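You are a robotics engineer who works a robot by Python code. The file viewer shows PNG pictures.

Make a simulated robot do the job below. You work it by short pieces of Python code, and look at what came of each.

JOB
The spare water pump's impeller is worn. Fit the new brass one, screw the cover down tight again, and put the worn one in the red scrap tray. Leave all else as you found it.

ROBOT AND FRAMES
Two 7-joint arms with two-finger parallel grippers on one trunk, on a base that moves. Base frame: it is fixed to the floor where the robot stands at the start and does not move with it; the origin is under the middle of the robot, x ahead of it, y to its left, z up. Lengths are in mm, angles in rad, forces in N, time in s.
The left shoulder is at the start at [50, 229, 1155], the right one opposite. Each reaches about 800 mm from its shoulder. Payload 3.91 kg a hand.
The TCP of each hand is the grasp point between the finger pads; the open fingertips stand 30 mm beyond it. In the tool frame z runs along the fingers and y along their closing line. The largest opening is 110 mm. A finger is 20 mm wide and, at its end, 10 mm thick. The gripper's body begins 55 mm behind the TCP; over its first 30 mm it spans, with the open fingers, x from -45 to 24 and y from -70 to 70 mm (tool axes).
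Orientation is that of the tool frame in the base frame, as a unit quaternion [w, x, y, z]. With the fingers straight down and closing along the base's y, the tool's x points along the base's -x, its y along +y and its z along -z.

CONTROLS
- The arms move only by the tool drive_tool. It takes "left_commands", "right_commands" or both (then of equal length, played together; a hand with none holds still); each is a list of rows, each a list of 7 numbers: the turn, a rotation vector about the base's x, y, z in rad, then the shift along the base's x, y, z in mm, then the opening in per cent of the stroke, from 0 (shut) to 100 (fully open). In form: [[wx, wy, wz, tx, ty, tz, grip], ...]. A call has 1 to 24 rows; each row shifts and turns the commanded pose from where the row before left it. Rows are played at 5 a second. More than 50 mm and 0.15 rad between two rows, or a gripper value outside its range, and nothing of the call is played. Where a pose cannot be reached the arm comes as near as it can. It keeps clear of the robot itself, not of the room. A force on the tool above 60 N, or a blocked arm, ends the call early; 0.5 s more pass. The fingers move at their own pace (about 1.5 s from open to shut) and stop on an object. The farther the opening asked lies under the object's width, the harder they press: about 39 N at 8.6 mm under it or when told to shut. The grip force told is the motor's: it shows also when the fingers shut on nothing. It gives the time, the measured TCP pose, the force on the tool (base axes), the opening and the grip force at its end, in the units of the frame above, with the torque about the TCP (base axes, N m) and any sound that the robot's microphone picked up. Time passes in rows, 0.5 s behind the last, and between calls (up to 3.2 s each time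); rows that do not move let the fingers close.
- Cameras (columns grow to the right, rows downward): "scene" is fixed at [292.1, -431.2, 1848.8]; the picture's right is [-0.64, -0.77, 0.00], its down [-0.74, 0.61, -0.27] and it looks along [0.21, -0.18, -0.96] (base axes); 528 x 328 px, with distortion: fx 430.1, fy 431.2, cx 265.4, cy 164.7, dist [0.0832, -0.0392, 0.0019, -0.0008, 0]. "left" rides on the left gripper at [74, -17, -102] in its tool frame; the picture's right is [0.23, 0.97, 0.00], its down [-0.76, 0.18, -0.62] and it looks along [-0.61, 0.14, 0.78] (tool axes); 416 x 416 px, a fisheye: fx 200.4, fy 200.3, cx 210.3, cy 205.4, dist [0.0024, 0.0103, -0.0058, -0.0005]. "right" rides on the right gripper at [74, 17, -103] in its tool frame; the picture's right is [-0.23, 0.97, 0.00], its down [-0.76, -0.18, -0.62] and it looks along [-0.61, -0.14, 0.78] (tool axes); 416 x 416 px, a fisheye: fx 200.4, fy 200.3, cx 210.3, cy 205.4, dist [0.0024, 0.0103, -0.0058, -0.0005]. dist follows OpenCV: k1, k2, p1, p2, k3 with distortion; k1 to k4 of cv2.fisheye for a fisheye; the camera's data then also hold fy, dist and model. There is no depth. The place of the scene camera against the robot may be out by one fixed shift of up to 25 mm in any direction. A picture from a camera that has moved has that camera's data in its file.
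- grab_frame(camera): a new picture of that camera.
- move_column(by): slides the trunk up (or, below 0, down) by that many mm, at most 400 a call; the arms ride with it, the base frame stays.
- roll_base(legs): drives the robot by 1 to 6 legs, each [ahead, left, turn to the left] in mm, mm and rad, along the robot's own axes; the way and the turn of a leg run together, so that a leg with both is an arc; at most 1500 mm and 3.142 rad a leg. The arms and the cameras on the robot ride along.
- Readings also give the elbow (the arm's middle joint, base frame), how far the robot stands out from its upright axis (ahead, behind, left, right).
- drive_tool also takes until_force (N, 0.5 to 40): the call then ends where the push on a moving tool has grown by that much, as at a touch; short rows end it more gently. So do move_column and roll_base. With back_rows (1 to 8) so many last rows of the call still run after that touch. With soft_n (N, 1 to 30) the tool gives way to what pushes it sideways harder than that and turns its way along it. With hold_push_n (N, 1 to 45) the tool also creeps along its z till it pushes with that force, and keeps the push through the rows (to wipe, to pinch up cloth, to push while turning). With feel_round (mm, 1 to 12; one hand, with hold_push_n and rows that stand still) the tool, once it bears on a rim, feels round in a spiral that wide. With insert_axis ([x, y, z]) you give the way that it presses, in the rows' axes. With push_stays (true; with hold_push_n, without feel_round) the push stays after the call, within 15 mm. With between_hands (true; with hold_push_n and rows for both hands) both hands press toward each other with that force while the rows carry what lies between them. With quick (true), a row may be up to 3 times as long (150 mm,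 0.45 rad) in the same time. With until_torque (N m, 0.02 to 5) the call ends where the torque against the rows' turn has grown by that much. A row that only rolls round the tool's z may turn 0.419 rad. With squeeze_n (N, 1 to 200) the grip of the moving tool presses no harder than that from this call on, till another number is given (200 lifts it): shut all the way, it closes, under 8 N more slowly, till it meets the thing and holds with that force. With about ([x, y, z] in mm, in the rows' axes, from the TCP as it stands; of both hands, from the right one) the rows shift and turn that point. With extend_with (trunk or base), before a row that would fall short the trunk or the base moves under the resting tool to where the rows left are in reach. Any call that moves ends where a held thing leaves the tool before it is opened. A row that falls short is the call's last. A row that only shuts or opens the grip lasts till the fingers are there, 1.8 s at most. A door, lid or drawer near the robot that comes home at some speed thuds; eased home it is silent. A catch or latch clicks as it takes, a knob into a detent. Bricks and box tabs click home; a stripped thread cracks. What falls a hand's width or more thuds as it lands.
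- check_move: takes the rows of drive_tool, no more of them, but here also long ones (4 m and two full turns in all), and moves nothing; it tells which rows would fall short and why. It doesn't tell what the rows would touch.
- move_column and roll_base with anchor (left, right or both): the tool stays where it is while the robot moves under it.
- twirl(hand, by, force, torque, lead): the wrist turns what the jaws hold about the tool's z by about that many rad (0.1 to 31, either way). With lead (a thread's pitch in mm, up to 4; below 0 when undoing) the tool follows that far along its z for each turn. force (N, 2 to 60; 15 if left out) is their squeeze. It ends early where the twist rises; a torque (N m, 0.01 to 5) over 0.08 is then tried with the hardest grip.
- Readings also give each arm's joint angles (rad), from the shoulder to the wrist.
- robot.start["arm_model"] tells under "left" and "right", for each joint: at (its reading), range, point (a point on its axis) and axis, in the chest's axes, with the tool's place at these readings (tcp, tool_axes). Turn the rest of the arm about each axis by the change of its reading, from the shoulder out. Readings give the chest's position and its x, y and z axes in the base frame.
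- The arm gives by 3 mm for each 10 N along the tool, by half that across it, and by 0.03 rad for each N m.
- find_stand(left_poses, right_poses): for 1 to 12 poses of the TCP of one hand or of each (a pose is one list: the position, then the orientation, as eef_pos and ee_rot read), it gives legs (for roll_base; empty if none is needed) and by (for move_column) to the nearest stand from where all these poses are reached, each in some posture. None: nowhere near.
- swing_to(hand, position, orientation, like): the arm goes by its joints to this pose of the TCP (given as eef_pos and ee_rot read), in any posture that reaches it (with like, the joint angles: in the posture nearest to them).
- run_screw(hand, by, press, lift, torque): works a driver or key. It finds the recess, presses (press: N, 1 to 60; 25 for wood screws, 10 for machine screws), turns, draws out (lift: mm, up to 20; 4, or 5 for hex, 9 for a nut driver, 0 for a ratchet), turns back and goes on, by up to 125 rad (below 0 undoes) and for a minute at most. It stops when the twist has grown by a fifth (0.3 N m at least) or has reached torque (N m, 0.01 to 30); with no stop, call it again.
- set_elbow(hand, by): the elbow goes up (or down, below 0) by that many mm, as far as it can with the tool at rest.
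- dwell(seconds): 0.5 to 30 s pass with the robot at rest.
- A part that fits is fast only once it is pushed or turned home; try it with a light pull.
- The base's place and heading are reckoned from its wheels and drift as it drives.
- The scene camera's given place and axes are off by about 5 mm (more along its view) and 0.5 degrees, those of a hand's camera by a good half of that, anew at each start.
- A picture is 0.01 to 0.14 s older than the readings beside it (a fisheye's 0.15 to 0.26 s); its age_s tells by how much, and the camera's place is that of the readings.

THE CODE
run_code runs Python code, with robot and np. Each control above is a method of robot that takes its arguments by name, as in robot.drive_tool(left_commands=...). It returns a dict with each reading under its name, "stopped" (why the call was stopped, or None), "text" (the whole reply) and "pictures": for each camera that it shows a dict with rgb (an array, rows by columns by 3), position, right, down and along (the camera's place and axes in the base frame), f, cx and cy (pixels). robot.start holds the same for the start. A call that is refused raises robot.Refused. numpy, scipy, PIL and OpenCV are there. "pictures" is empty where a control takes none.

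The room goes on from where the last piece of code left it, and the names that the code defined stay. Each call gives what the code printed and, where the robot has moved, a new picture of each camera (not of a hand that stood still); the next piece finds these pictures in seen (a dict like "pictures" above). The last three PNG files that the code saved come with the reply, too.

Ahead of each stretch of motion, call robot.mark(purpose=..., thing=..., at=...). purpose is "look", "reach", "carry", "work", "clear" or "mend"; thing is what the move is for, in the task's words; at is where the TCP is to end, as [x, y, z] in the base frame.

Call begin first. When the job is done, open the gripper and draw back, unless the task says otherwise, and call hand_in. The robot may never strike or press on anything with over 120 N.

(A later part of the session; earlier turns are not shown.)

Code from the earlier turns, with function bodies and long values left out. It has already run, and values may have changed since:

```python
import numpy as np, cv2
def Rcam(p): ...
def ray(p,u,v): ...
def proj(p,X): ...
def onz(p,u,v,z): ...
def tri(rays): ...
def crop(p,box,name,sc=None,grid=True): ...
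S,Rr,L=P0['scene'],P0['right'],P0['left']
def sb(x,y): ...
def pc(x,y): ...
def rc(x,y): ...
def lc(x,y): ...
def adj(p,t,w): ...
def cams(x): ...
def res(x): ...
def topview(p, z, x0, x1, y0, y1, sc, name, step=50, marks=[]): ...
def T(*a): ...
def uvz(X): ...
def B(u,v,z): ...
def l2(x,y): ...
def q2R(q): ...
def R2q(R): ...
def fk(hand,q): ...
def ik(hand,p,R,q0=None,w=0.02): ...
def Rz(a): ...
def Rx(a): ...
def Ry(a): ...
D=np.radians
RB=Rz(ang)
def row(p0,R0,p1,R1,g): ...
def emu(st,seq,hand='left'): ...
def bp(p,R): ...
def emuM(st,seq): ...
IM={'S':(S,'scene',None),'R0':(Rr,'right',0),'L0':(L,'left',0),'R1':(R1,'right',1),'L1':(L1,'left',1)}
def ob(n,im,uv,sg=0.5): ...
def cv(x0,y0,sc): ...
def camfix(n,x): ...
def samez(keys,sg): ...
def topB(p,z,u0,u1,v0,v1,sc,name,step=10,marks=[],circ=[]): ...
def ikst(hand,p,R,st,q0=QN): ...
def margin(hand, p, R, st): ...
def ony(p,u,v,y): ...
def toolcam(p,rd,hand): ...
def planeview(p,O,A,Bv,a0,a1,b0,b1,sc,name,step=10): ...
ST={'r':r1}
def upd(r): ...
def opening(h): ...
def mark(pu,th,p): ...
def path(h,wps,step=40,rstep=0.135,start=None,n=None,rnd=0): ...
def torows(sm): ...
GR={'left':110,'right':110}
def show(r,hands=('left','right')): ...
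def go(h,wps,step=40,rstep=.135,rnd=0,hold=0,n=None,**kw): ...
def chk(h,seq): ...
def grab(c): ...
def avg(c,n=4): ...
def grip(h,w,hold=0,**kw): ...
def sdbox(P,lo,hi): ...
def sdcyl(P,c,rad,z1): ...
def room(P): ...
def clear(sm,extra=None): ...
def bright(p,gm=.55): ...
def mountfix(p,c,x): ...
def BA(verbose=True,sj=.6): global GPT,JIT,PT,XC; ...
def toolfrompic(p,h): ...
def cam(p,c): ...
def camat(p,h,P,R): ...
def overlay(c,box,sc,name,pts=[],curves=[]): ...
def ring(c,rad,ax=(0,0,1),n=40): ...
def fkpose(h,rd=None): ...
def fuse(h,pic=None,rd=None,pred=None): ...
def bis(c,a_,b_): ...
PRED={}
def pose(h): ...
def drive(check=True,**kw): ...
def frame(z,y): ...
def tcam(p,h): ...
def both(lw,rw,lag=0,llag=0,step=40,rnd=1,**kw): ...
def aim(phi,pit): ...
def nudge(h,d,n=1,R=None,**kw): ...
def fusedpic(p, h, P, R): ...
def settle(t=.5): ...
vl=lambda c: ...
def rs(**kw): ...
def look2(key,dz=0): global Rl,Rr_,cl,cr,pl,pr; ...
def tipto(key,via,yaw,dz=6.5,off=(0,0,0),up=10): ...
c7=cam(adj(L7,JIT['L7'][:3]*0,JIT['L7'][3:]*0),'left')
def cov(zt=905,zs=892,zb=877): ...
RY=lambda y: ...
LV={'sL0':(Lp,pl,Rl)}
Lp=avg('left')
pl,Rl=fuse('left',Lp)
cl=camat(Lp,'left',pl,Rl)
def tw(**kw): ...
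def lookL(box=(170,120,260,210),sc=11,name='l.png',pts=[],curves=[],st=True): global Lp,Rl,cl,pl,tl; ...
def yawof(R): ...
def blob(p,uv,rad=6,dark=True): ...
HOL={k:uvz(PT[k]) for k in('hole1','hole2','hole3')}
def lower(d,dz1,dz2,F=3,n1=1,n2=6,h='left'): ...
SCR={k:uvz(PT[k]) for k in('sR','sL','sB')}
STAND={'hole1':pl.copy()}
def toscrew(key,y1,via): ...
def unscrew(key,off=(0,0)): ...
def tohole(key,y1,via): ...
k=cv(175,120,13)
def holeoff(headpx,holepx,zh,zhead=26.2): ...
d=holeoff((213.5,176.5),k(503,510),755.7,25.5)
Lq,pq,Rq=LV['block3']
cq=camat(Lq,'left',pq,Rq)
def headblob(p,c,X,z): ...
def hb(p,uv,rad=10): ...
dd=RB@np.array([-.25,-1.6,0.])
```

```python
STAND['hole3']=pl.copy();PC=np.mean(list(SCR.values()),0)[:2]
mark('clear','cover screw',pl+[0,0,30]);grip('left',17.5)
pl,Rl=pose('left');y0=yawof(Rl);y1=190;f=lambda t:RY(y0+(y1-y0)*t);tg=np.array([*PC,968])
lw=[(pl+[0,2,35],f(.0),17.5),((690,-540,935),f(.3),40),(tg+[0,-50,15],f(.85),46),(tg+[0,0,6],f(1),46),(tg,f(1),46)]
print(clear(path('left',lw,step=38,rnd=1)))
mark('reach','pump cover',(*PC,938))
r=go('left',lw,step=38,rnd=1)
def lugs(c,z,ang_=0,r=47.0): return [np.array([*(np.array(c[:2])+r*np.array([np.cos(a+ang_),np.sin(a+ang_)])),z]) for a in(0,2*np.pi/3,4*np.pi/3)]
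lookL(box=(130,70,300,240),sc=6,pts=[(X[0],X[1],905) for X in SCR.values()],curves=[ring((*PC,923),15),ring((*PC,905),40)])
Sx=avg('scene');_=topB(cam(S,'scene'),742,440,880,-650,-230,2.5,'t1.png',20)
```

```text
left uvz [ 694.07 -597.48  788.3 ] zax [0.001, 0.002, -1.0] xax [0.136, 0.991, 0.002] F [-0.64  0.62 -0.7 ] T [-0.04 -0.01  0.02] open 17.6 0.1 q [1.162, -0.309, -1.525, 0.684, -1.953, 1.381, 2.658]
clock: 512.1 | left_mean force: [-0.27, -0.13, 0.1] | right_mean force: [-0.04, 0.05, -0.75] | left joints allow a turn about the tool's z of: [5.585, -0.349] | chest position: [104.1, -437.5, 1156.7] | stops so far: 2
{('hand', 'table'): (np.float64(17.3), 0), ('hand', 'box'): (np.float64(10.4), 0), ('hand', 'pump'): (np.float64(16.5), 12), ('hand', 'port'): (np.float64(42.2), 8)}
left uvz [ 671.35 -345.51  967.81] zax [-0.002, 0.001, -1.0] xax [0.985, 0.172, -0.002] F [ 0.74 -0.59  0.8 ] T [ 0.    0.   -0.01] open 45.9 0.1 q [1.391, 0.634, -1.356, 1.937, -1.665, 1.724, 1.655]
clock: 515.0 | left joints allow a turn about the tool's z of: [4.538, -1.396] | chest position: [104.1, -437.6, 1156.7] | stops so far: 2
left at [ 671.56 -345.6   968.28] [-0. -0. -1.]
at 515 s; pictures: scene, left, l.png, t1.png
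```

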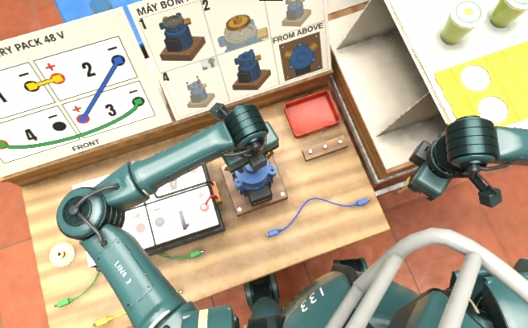

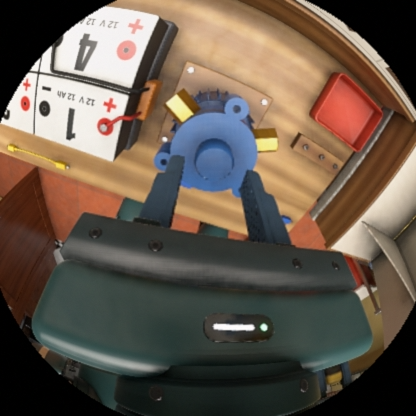

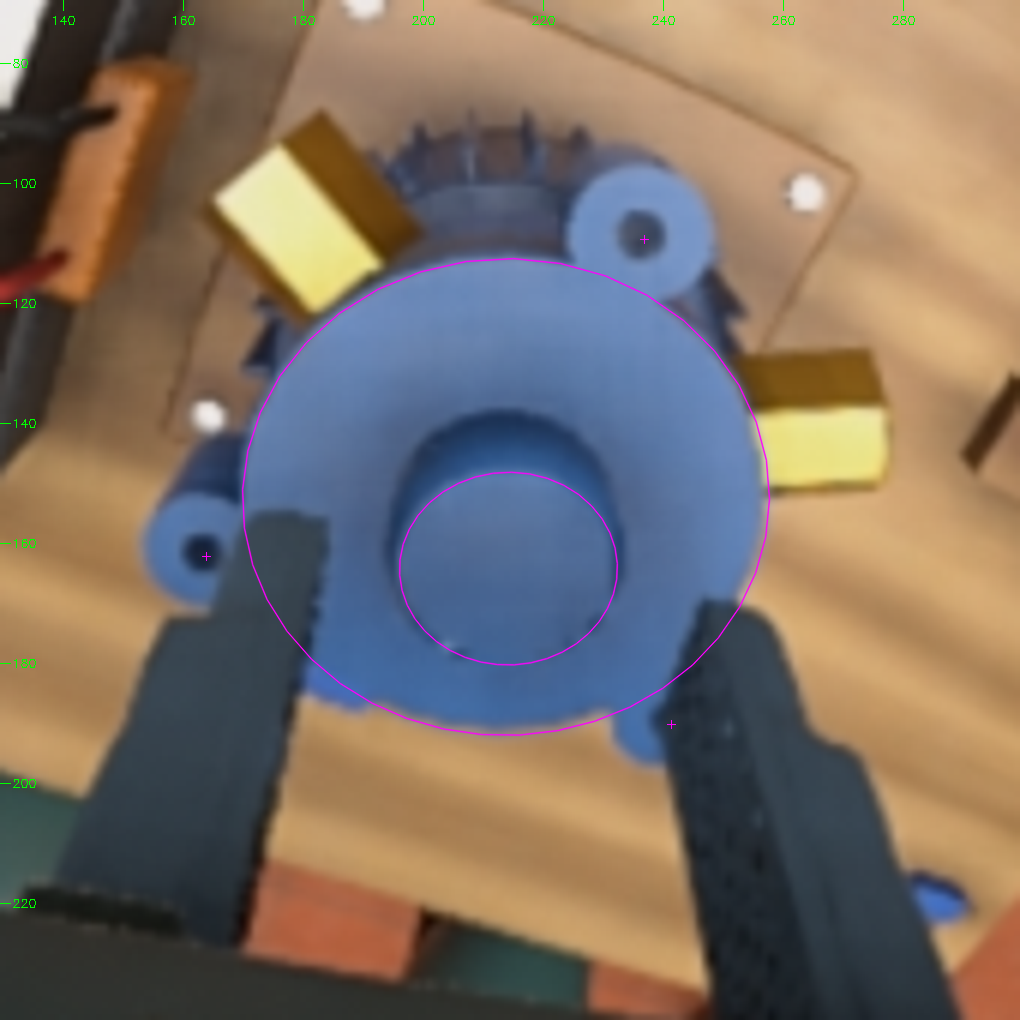

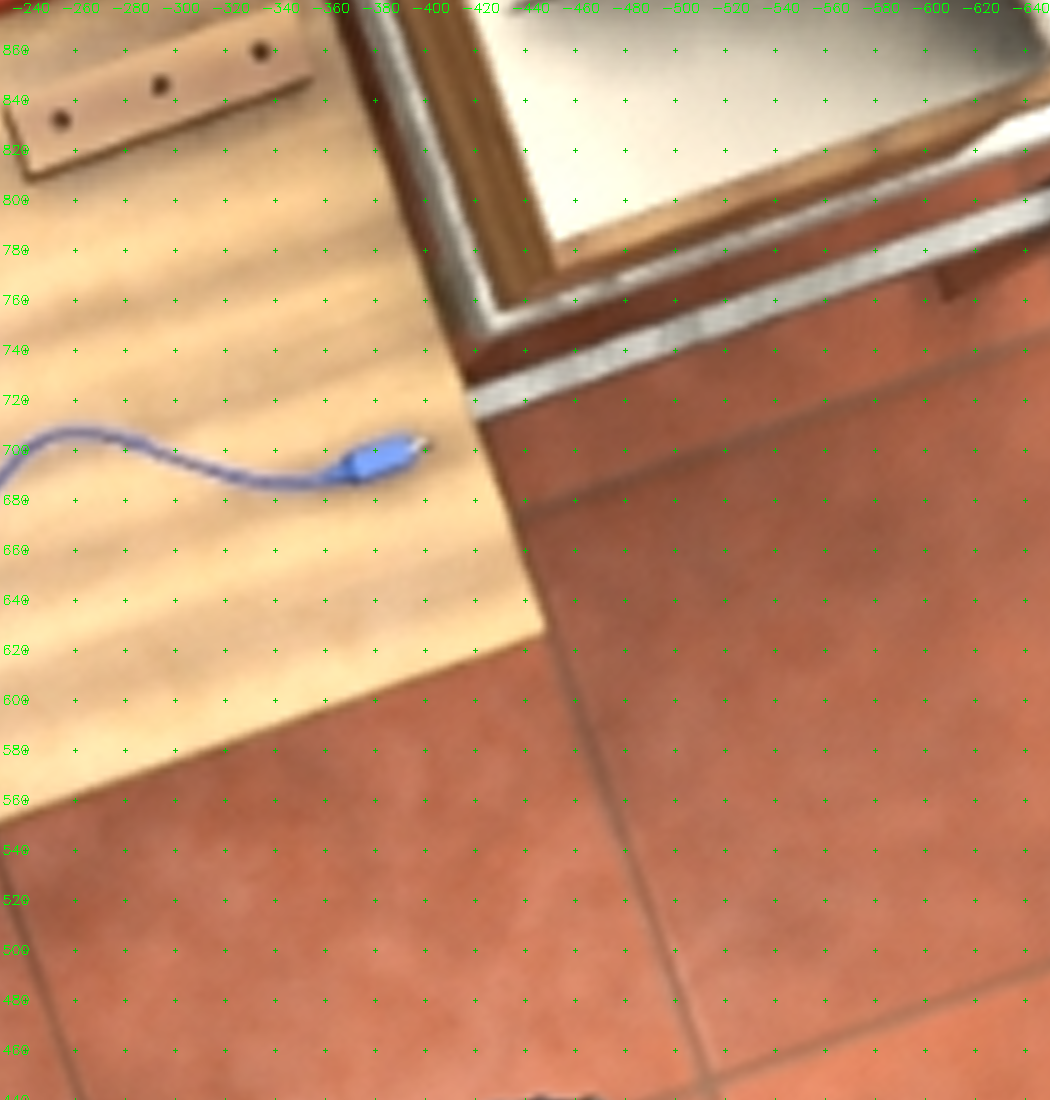

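```python
LV['cover_top']=(Lp,pl,Rl)
_=topview(cam(S,'scene'),742,440,880,-650,-230,2.5,'t1.png',20)
r=go('left',[(np.array([PC[0]+.5,PC[1]+.3,938]),RY(190),40)],n=3)
r=grip('left',0,squeeze_n=200);settle()
Lc=avg('left');COVG=fuse('left',Lc,pred=PRED['left']);LV['cover_grip']=(Lc,*COVG);print(COVG[0])
mark('carry','pump cover',(620,-545,775))
r=drive(left=[[0,0,0,0,0,4,0]]*3+[[0,0,0,0,0,8,0]]*3,until_force=15)
lookL(box=(120,60,310,250),sc=5)
print(ST['r']['left_mean force'] if 'left_mean force' in ST['r'] else '')
```

```text
left uvz [ 671.9  -346.42  937.85] zax [-0.002, 0.002, -1.0] xax [0.985, 0.172, -0.002] F [-0.38 -0.13 -0.8 ] T [ 0.01 -0.03  0.02] open 40.6 0.1 q [1.339, 0.632, -1.391, 1.927, -1.728, 1.676, 1.644]
clock: 516.4 | left joints allow a turn about the tool's z of: [4.538, -1.396] | chest position: [104.1, -437.5, 1156.7] | stops so far: 2
left uvz [ 671.04 -346.41  937.84] zax [-0.003, 0.003, -1.0] xax [0.985, 0.171, -0.003] F [-0.22  1.51  0.2 ] T [-0.02 -0.07  0.01] open 33.2 38.9 q [1.339, 0.632, -1.393, 1.93, -1.728, 1.676, 1.648]
clock: 517.2 | left_mean force: [-0.67, 0.68, 0.38] | right_mean force: [-0.16, 0.2, -0.96] | left joints allow a turn about the tool's z of: [4.538, -1.396] | chest position: [104.0, -437.4, 1156.7] | stops so far: 2
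[ 671.09 -346.79  938.12]
left uvz [ 672.42 -347.05  975.02] zax [-0.005, 0.003, -1.0] xax [0.985, 0.17, -0.004] F [-0.7   0.49  0.  ] T [ 0.03  0.01 -0.01] open 0.0 26.3 q [1.4, 0.625, -1.344, 1.929, -1.653, 1.74, 1.655]
clock: 520.1 | left joints allow a turn about the tool's z of: [4.538, -1.396] | chest position: [104.1, -437.5, 1156.7] | stops so far: 2 | stopped in row 6 (left hand): the held thing left the tool; the commanded pose is now the measured one
left at [ 672.63 -347.24  975.24] [-0.  0. -1.]
[0.28, 0.15, 0.3]
at 521 s; pictures: scene, left, t1.png, l.png
```

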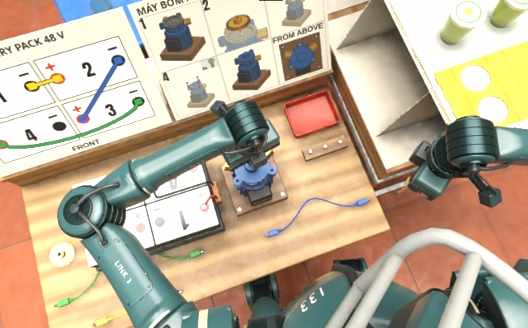

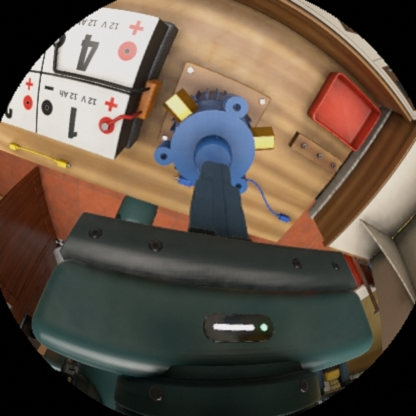

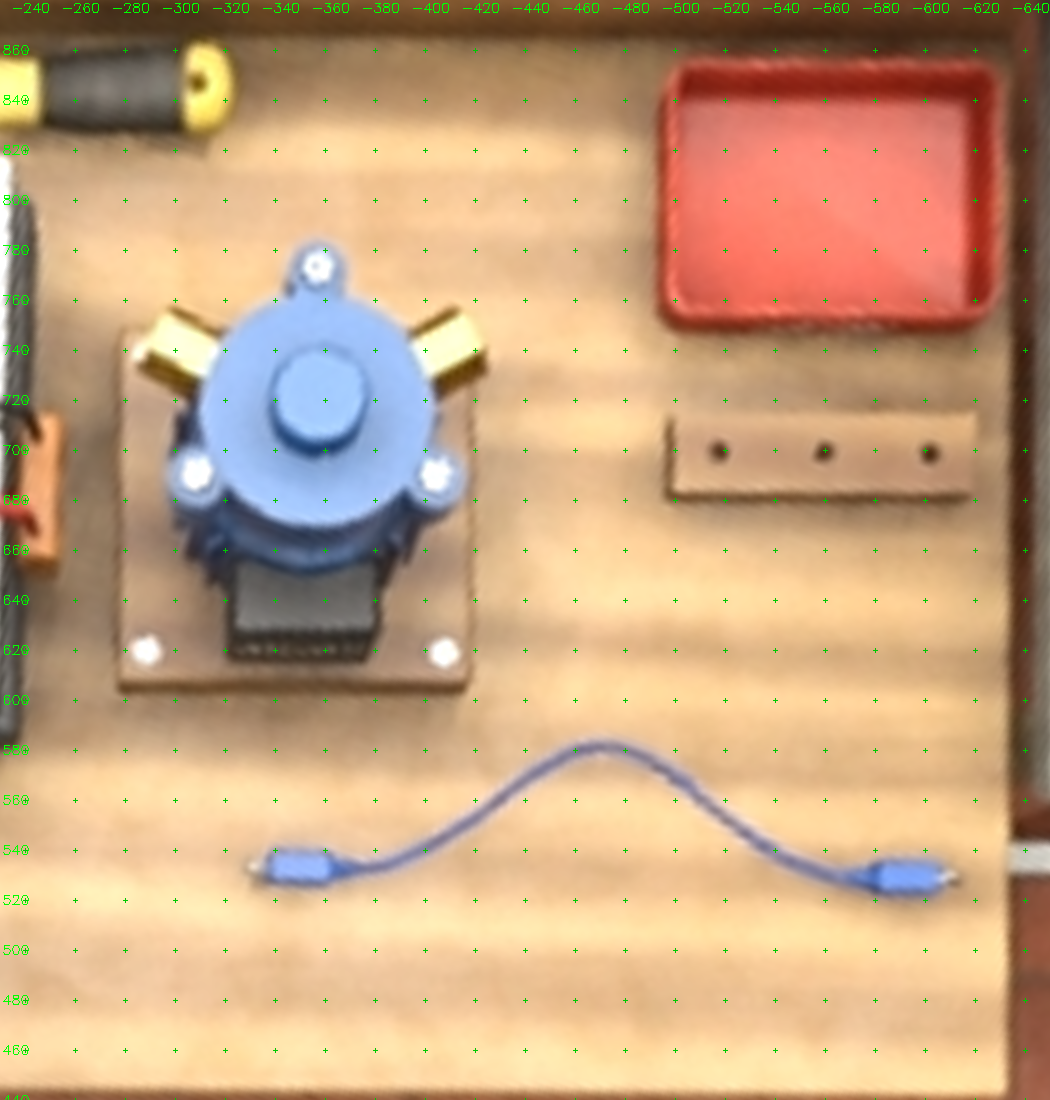

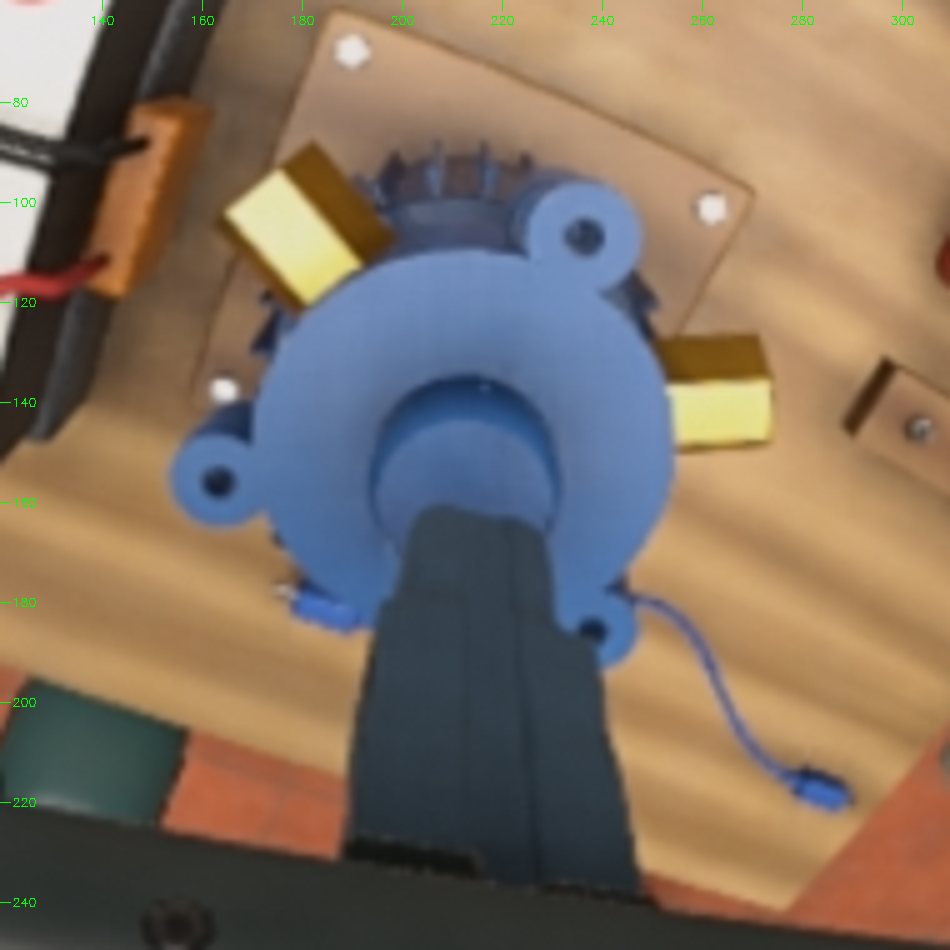

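```python
print(r['text'])
lookL(box=(140,80,280,210),sc=8,pts=[(X[0],X[1],905) for X in SCR.values()],curves=[ring((*PC,923),15),ring((*PC,905),40)]+[ring((X[0],X[1],905),10) for X in SCR.values()],st=False)
cg=camat(Lc,'left',*COVG)
overlay(cg,np.array((130,80,300,240)),6,'l2.png',[(X[0],X[1],905) for X in SCR.values()],[ring((*PC,923),15),ring((*PC,905),17.5)])
```

```text
clock: 520.1
left_eef_pos: [518.5, -552.5, 975.7]
left_ee_rot: [-0.002, 0.996, -0.084, -0.002]
left_contact_force: [-0.5, 0.7, 0.0]
left_ft_torque: [0.03, 0.0, -0.01]
left_opening: 0.0
left_finger_force: 26.3
left_joint angles: [1.4, 0.625, -1.344, 1.929, -1.653, 1.74, 1.655]
left_elbow: [572.7, -257.3, 1117.0]
right_eef_pos: [262.3, -759.7, 1066.2]
right_ee_rot: [-0.001, -0.133, 0.991, -0.001]
right_contact_force: [0.9, -0.8, -1.2]
right_ft_torque: [-0.01, -0.01, -0.03]
right_opening: 29.1
right_finger_force: 39.3
right_joint angles: [1.7, 0.991, -1.3, 2.349, -1.25, 1.785, -2.548]
right_elbow: [57.7, -969.9, 1185.9]
left joints allow a turn about the tool's z of: [4.538, -1.396]
trunk travel left (down, up): [-377.0, 126.0]
robot x, y, heading: [104.7, -442.1, -0.538]
stands out: [502.0, 295.0, 458.0, 541.0]
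chest position: [104.1, -437.5, 1156.7]
chest axes: [[0.856, -0.5169, 0.0], [0.5169, 0.856, 0.0], [0.0, 0.0, 1.0]]
stops so far: 2
stopped in row 6 (left hand): the held thing left the tool; the commanded pose is now the measured one
left at [ 672.63 -347.24  975.24] [-0.  0. -1.]
at 521 s; pictures: l.png, l2.png
```

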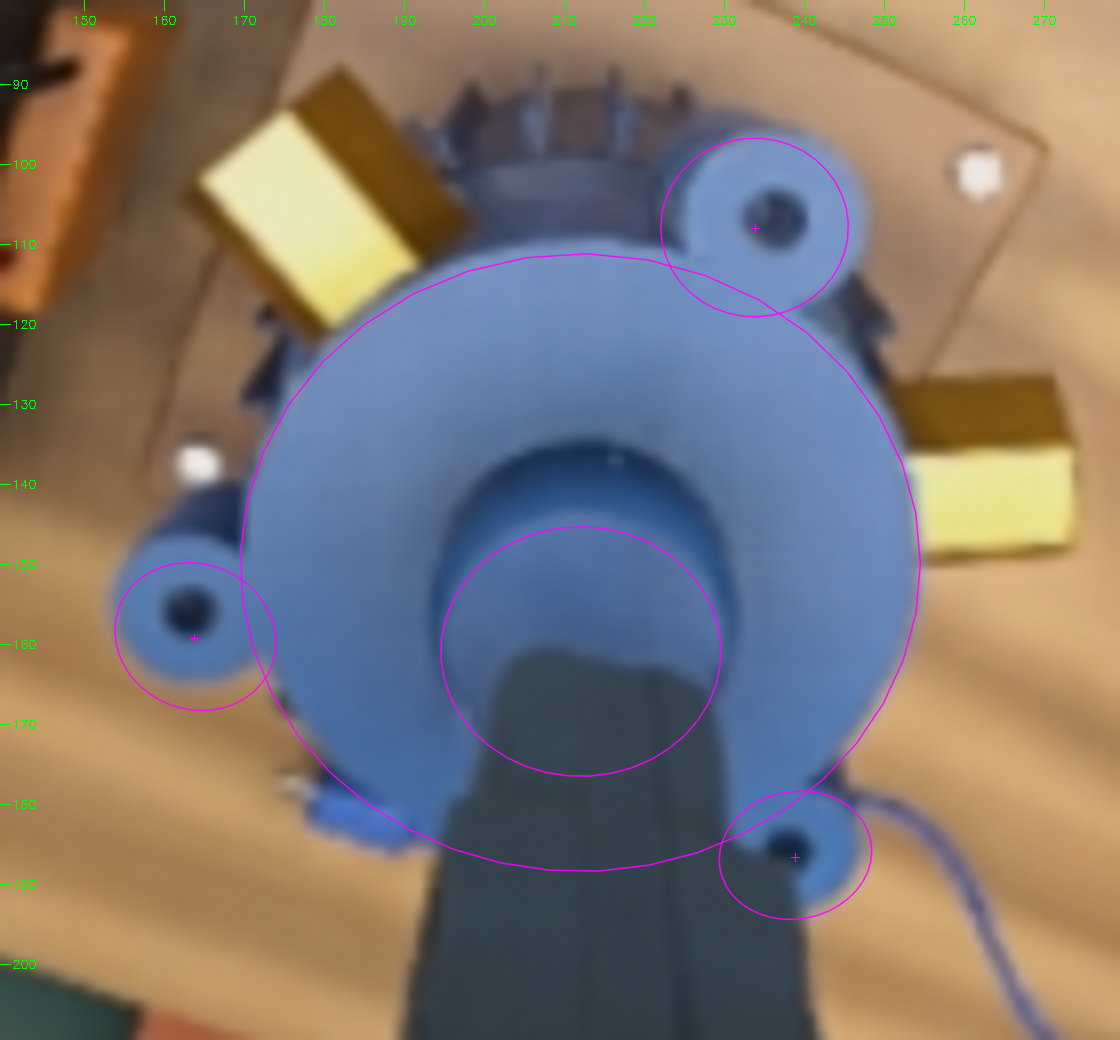

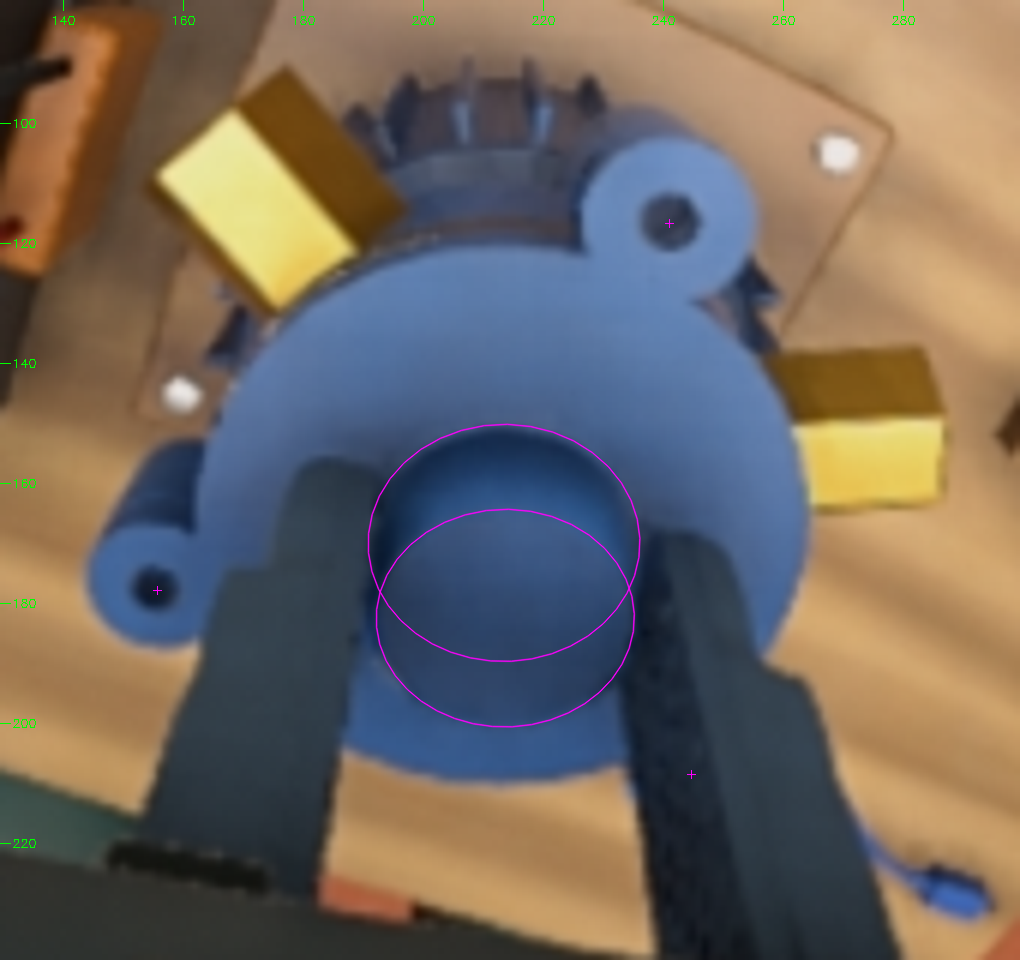

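```python
k=cv(140,80,8)
def fit3(Hs):
    Hs=np.array(Hs);c=Hs.mean(0);a=[np.arctan2(*(h-c)[[1,0]]) for h in Hs];m=np.angle(np.mean(np.exp(3j*np.array(a))))/3
    return c,np.degrees(m),np.linalg.norm(Hs-c,axis=1)
Hs=[onz(cl,*k(*q),905) for q in[(776,219),(190,612),(788,851)]];print(Hs,fit3(Hs),fit3(list(SCR.values())))
print('knob',onz(cl,*k(585,510),923))
c12=cam(IM['L12'][0],'left')
overlay(c12,np.array((190,115,270,175)),14,'l2.png',[],[ring((*PC,z),40,n=90) for z in(905,897,890)])
overlay(c7,np.array((350,130,416,260)),8,'l.png',[],[ring((*PC,z),40,n=90) for z in(905,897,890)])
```

```text
[array([ 720.5 , -348.36,  905.  ]), array([ 651.64, -304.43,  905.  ]), array([ 648.33, -385.64,  905.  ])] (array([ 673.49, -346.14,  905.  ]), np.float64(-2.51510863082693), array([47.06, 47.09, 46.83])) (array([ 671.69, -346.51,  909.07]), np.float64(-0.3250750900665739), array([46.87, 46.78, 46.93]))
knob [ 687.34 -340.37  923.  ]
at 521 s; pictures: l2.png, l.png
```

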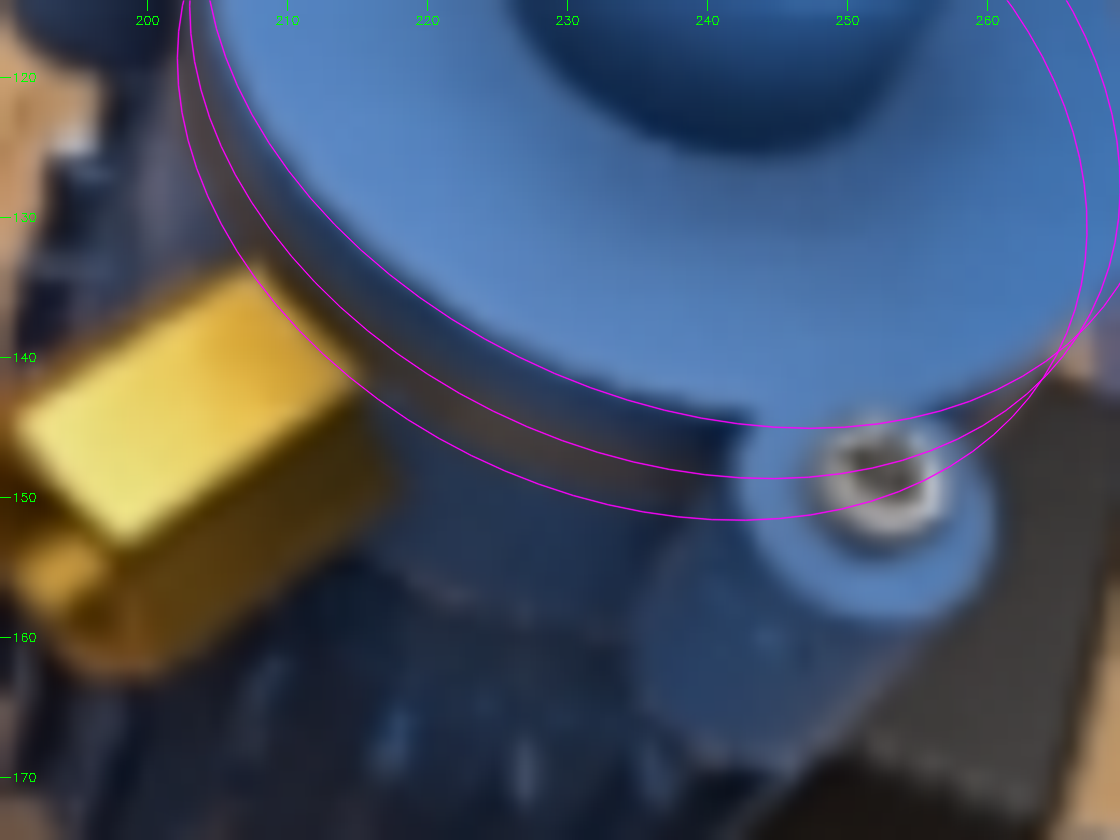

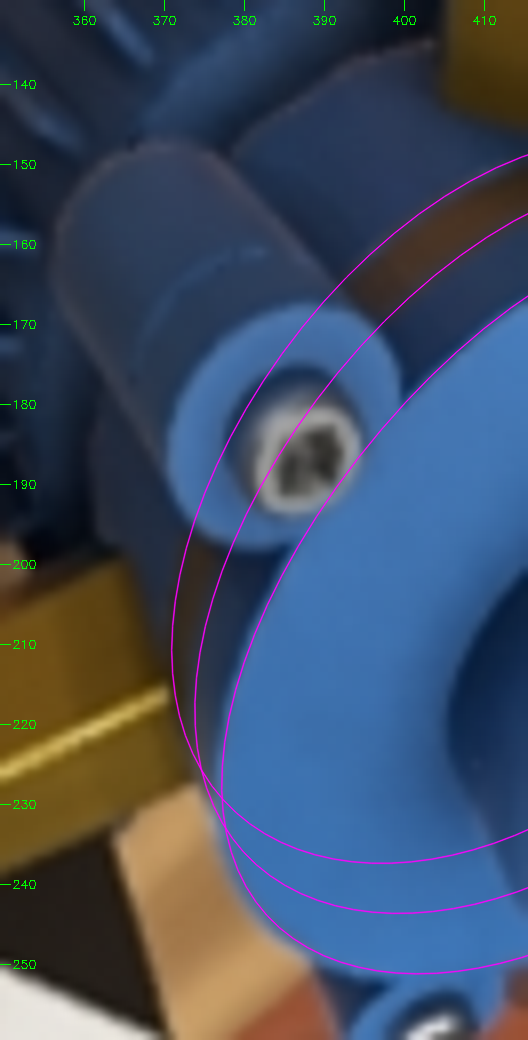

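```python
CC,CA,_=fit3(Hs);GR['left']=0
tg=np.array([CC[0]+.5,CC[1],929]);RC=RY(180+CA)
mark('mend','pump cover',tg)
rows=torows(path('left',[(tg+[0,0,36],RC,92)],n=6))
for i,x in enumerate(rows): x[6]=92/1.1
r=drive(left=rows)
print(opening('left'))
r=go('left',[(tg,RC,92)],n=4,until_force=6)
if not r['stopped']:
    r=grip('left',0);settle()
    Lc=avg('left');COVG=fuse('left',Lc,pred=PRED['left']);LV['cover_grip']=(Lc,*COVG);print(COVG[0])
    cg=camat(Lc,'left',*COVG)
    overlay(cg,np.array((120,90,310,250)),6,'l2.png',lugs(CC,905,D(CA)))
    if 77<opening('left')<83:
        mark('carry','pump cover',(620,-545,775))
        r=drive(left=[[0,0,0,0,0,2.5,0]]*2+[[0]*7]*3,until_force=20)
        lookL(box=(120,90,310,250),sc=6);print(ST['r']['left_mean force'])
```

```text
left uvz [ 674.09 -345.63  965.07] zax [-0.002, 0.001, -1.0] xax [0.999, -0.043, -0.002] F [0.25 0.19 0.6 ] T [-0.03  0.01 -0.02] open 92.4 0.1 q [1.386, 0.632, -1.36, 1.925, -1.672, 1.719, 1.431]
clock: 522.1 | left joints allow a turn about the tool's z of: [4.363, -1.571] | chest position: [104.1, -437.5, 1156.7] | stops so far: 2
92.4
left uvz [ 674.15 -346.26  928.34] zax [0.002, -0.0, -1.0] xax [0.999, -0.043, 0.002] F [ 0.67 -0.08 -0.2 ] T [0.02 0.02 0.03] open 92.4 0.1 q [1.323, 0.632, -1.403, 1.92, -1.756, 1.655, 1.424]
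clock: 524.0 | left joints allow a turn about the tool's z of: [4.363, -1.571] | chest position: [104.1, -437.5, 1156.7] | stops so far: 2
left uvz [ 674.56 -345.94  928.11] zax [0.003, -0.001, -1.0] xax [0.999, -0.046, 0.003] F [-0.93  0.52  0.5 ] T [0.02 0.01 0.03] open 79.6 39.2 q [1.323, 0.634, -1.403, 1.918, -1.756, 1.655, 1.415]
clock: 525.1 | left_mean force: [-0.17, 0.27, 0.22] | right_mean force: [-0.02, 0.15, -0.63] | left joints allow a turn about the tool's z of: [4.363, -1.571] | chest position: [104.1, -437.5, 1156.7] | stops so far: 2
[ 674.74 -346.25  928.27]
left uvz [ 674.18 -345.87  932.54] zax [0.003, -0.001, -1.0] xax [0.999, -0.048, 0.003] F [-0.35  0.09 -4.2 ] T [ 0.02 -0.02  0.01] open 79.6 38.4 q [1.33, 0.635, -1.398, 1.925, -1.747, 1.663, 1.417]
clock: 526.8 | left_mean force: [-0.09, -0.13, -3.86] | right_mean force: [-0.26, -0.06, -0.71] | left joints allow a turn about the tool's z of: [4.363, -1.571] | chest position: [104.3, -437.6, 1156.7] | stops so far: 2
left at [ 674.2  -346.16  932.95] [ 0. -0. -1.]
[-0.59, 0.06, -3.69]
at 527 s; pictures: scene, left, l2.png, l.png
```

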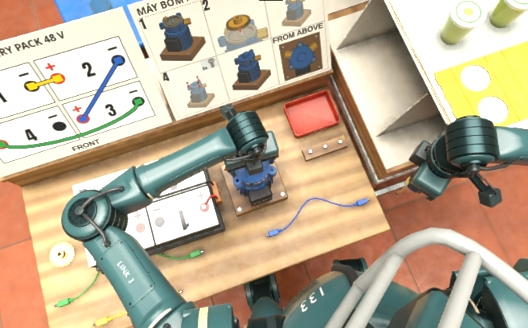

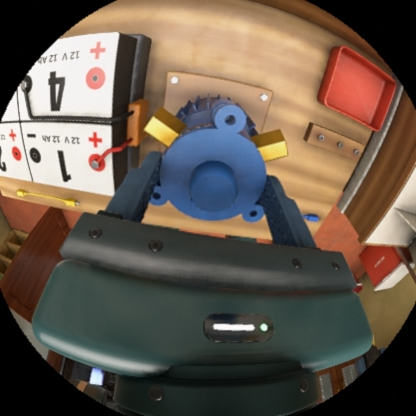

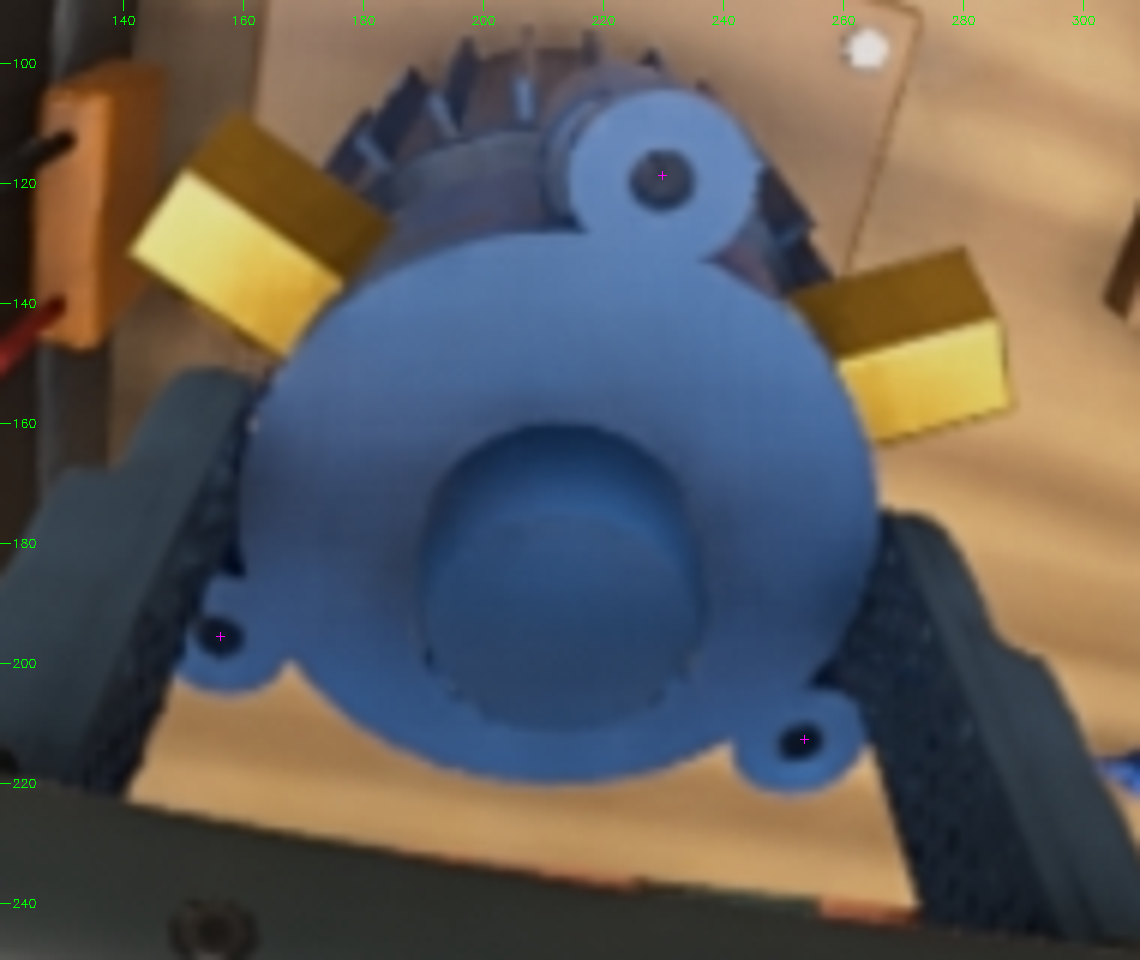

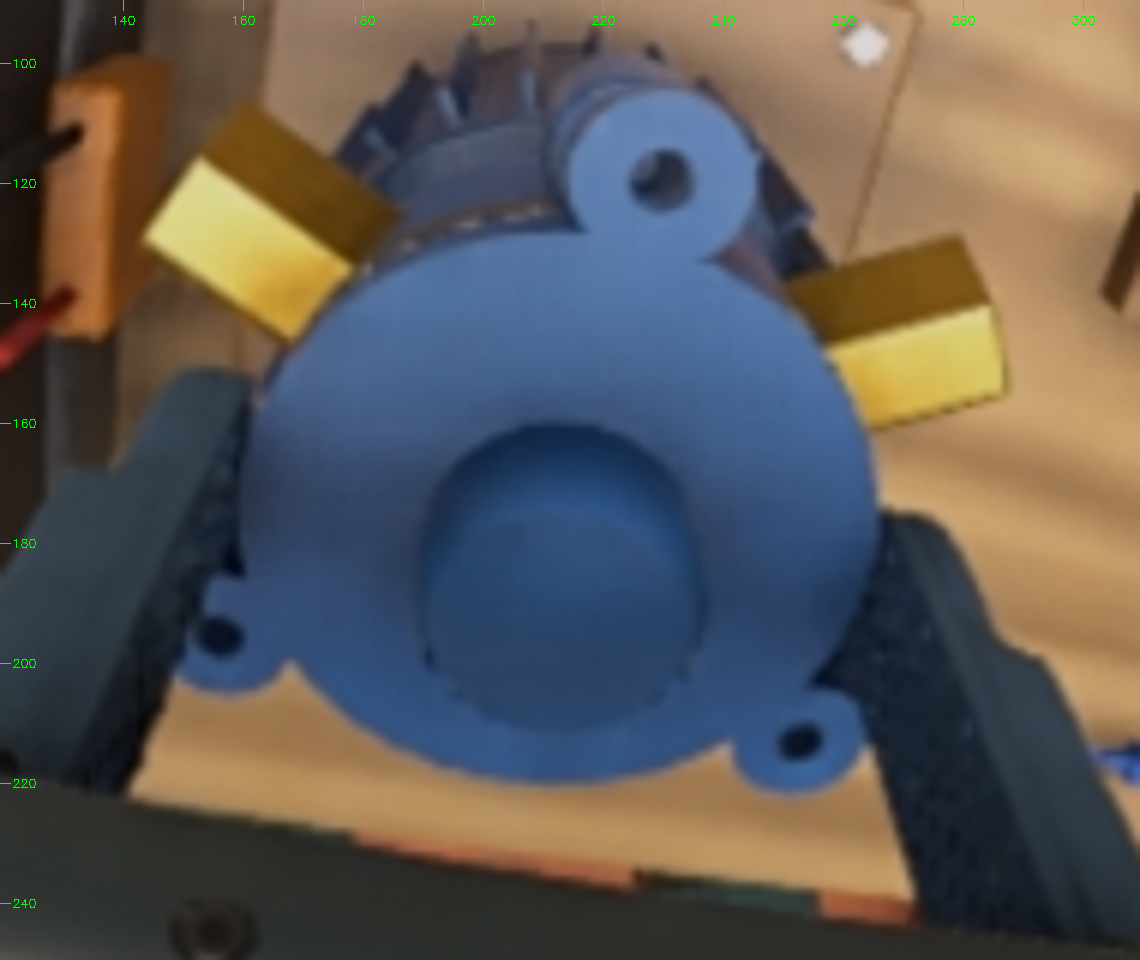

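```python
pl,Rl=pose('left');CP=np.array([612,-552.]);RC=RY(180)
lw=[(pl+[0,0,22],Rl,0),(pl+[0,-2,42],Rl,0),((640,-450,972),RC,0),((615,-540,920),RC,0),((*CP,840),RC,0),((*CP,786),RC,0)]
COV=np.array([(57*np.cos(a),57*np.sin(a),31.5) for a in np.linspace(0,6.28,24)])
sm=path('left',lw,step=28,rnd=1);print(len(sm),clear([(a_,b_,80) for a_,b_,c in sm[3:]],COV))
r=go('left',lw[:1],n=3)
lookL(box=(120,70,310,250),sc=5,name='l2.png',st=False)
r=go('left',lw[1:],step=28,rnd=1)
lookL(box=(120,70,310,250),sc=5)
```

```text
16 {('hand', 'pump'): (np.float64(18.2), 1), ('hand', 'port'): (np.float64(36.9), 4), ('load', 'pump'): (np.float64(16.7), 1), ('load', 'port'): (np.float64(33.3), 4), ('hand', 'box'): (np.float64(53.0), 11), ('load', 'box'): (np.float64(51.1), 11), ('hand', 'table'): (np.float64(15.0), 12), ('load', 'table'): (np.float64(13.5), 12)}
left uvz [ 673.44 -345.43  955.56] zax [0.003, -0.001, -1.0] xax [0.999, -0.049, 0.003] F [-0.25 -0.19 -4.4 ] T [ 0.   -0.01 -0.02] open 79.6 39.2 q [1.368, 0.635, -1.367, 1.934, -1.7, 1.705, 1.428]
clock: 528.3 | left joints allow a turn about the tool's z of: [4.363, -1.571] | chest position: [104.3, -437.6, 1156.7] | stops so far: 2
left at [ 673.31 -345.7   955.84] [ 0. -0. -1.]
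left uvz [ 611.48 -552.8   786.49] zax [-0.001, -0.002, -1.0] xax [1.0, 0.0, -0.001] F [ 0.36 -0.72 -3.3 ] T [ 0.03 -0.03  0.  ] open 79.6 38.6 q [1.15, -0.056, -1.648, 1.311, -1.965, 1.417, 1.616]
clock: 531.8 | left joints allow a turn about the tool's z of: [4.538, -1.745] | chest position: [104.2, -437.6, 1156.7] | stops so far: 2
left at [ 612.15 -553.17  787.26] [-0. -0. -1.]
at 532 s; pictures: scene, left, l2.png, l.png
```

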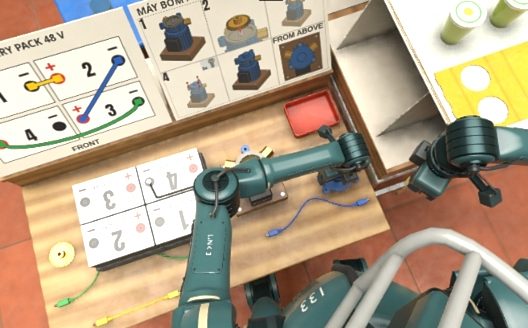

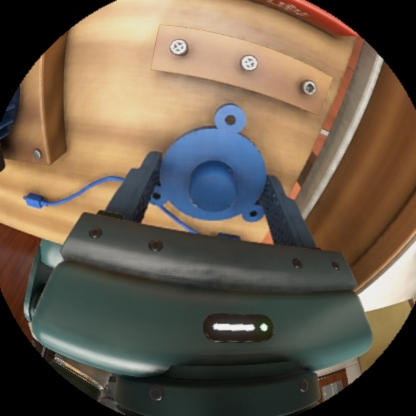

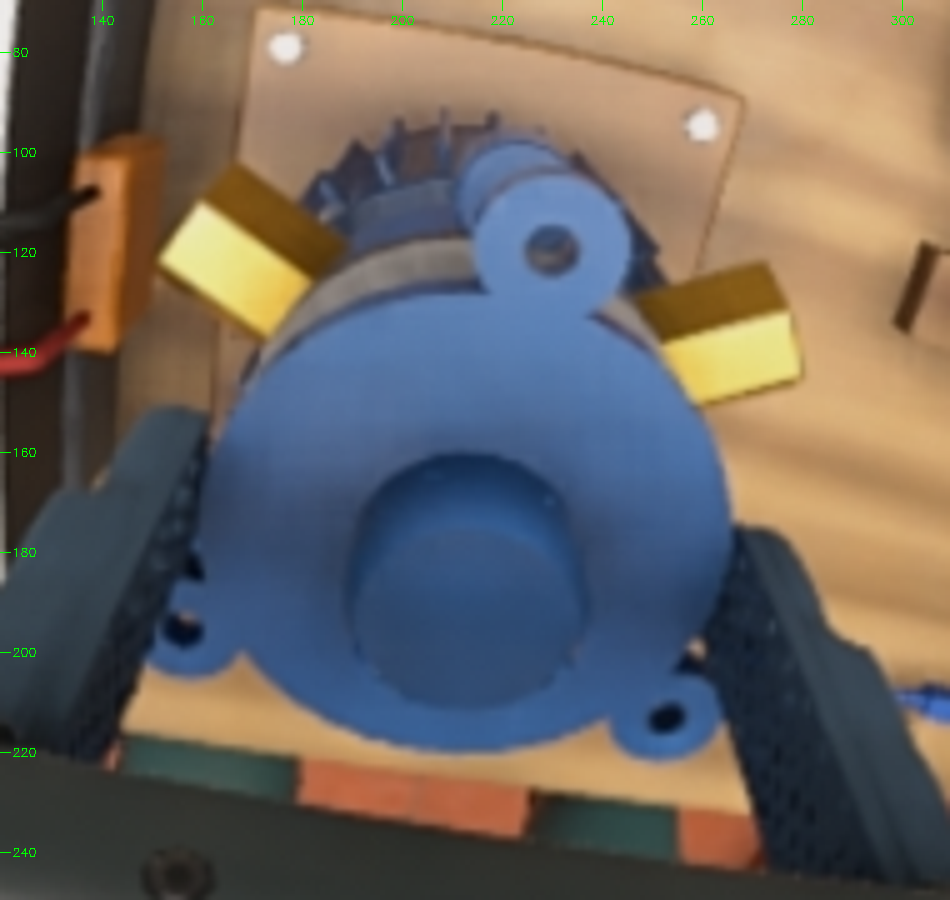

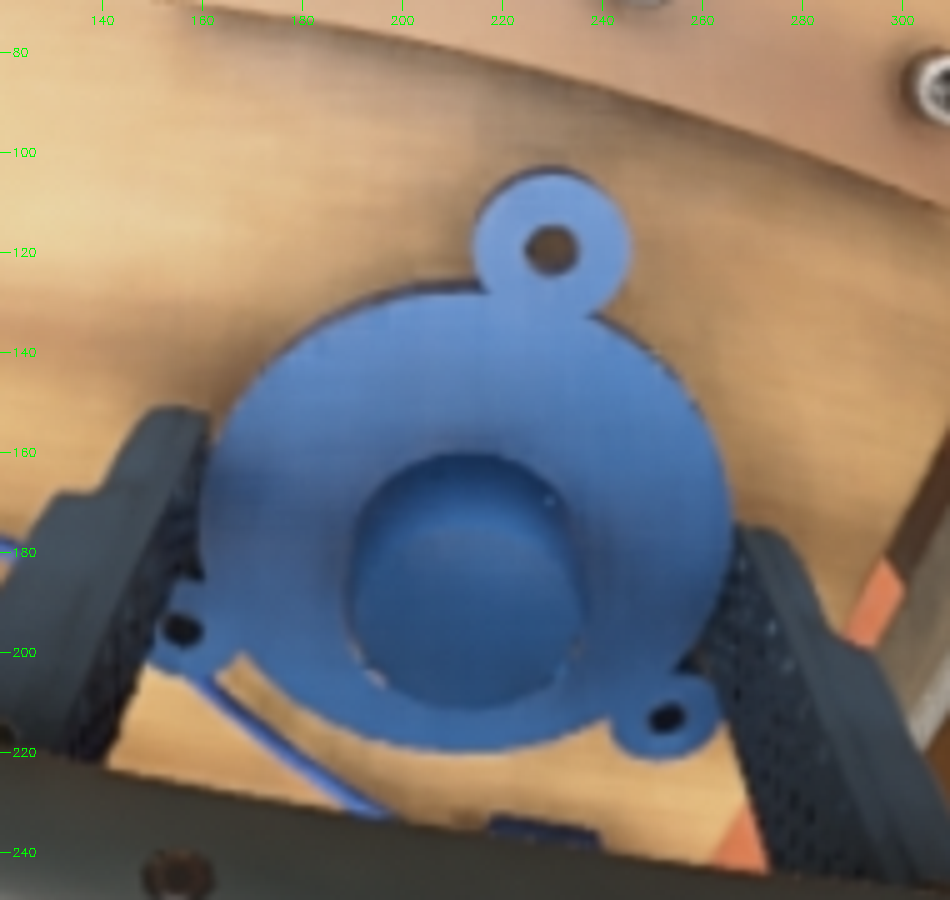

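```python
LV['block_from_cover']=(Lp,pl,Rl)
r=lower((0,0),6,13,F=4.5,n1=1,n2=5)
COVT=pose('left');print(COVT[0])
if r['stopped'] and 769<COVT[0][2]<776:
    mark('clear','pump cover',COVT[0]+[0,0,40]);grip('left',92);settle()
    LV['cover_table']=(avg('left'),*pose('left'))
    pl,Rl=pose('left');tg=np.array([*PC,965])
    lw=[(pl+[0,0,45],Rl,92),((630,-490,925),RY(180),70),(tg+[-8,-45,12],RY(180),42),(tg+[0,0,4],RY(180),40),(tg,RY(180),40)]
    print(clear(path('left',lw,step=38,rnd=1)))
    mark('reach','worn impeller',(*PC,935))
    r=go('left',lw,step=38,rnd=1)
    lookL(box=(150,85,280,215),sc=8,pts=[(X[0],X[1],897) for X in SCR.values()]+[(*PC,897)],curves=[ring((*PC,897),40)])
    crop(avg('scene'),(200,120,380,230),'s.png')
```

```text
left uvz [ 611.94 -552.33  770.13] zax [-0.002, -0.002, -1.0] xax [1.0, 0.002, -0.002] F [ 0.25  0.19 -2.3 ] T [ 0.01 -0.01  0.  ] open 79.6 38.9 q [1.124, -0.065, -1.665, 1.274, -1.983, 1.388, 1.602]
clock: 534.3 | left joints allow a turn about the tool's z of: [4.538, -1.745] | chest position: [104.2, -437.6, 1156.6] | stops so far: 2 | stopped in row 6 (left hand): the force on the tool changed by as much as was asked; the commanded pose now lies on the row's line, as far along as the tool got
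[ 611.94 -552.33  770.13]
left uvz [ 612.16 -552.27  770.14] zax [-0.002, -0.001, -1.0] xax [1.0, 0.002, -0.002] F [ 0.07 -0.5   0.4 ] T [ 0.01 -0.03  0.01] open 91.4 0.0 q [1.124, -0.065, -1.665, 1.272, -1.983, 1.388, 1.6]
clock: 534.8 | left_mean force: [-0.08, 0.02, -0.92] | right_mean force: [0.37, 0.22, -1.13] | left joints allow a turn about the tool's z of: [4.538, -1.745] | chest position: [104.1, -437.5, 1156.7] | stops so far: 2
{('hand', 'table'): (np.float64(-0.9), 0), ('hand', 'box'): (np.float64(46.7), 0), ('hand', 'pump'): (np.float64(12.4), 10), ('hand', 'port'): (np.float64(18.3), 6)}
left uvz [ 671.78 -346.43  964.28] zax [-0.001, 0.001, -1.0] xax [1.0, 0.001, -0.001] F [ 0.82  0.08 -0.6 ] T [0.01 0.03 0.01] open 40.1 0.0 q [1.395, 0.632, -1.374, 1.934, -1.67, 1.709, 1.485]
clock: 538.2 | left joints allow a turn about the tool's z of: [4.363, -1.571] | chest position: [104.1, -437.5, 1156.7] | stops so far: 2
left at [ 671.79 -346.59  964.24] [-0.  0. -1.]
at 539 s; pictures: scene, left, l.png, s.png
```

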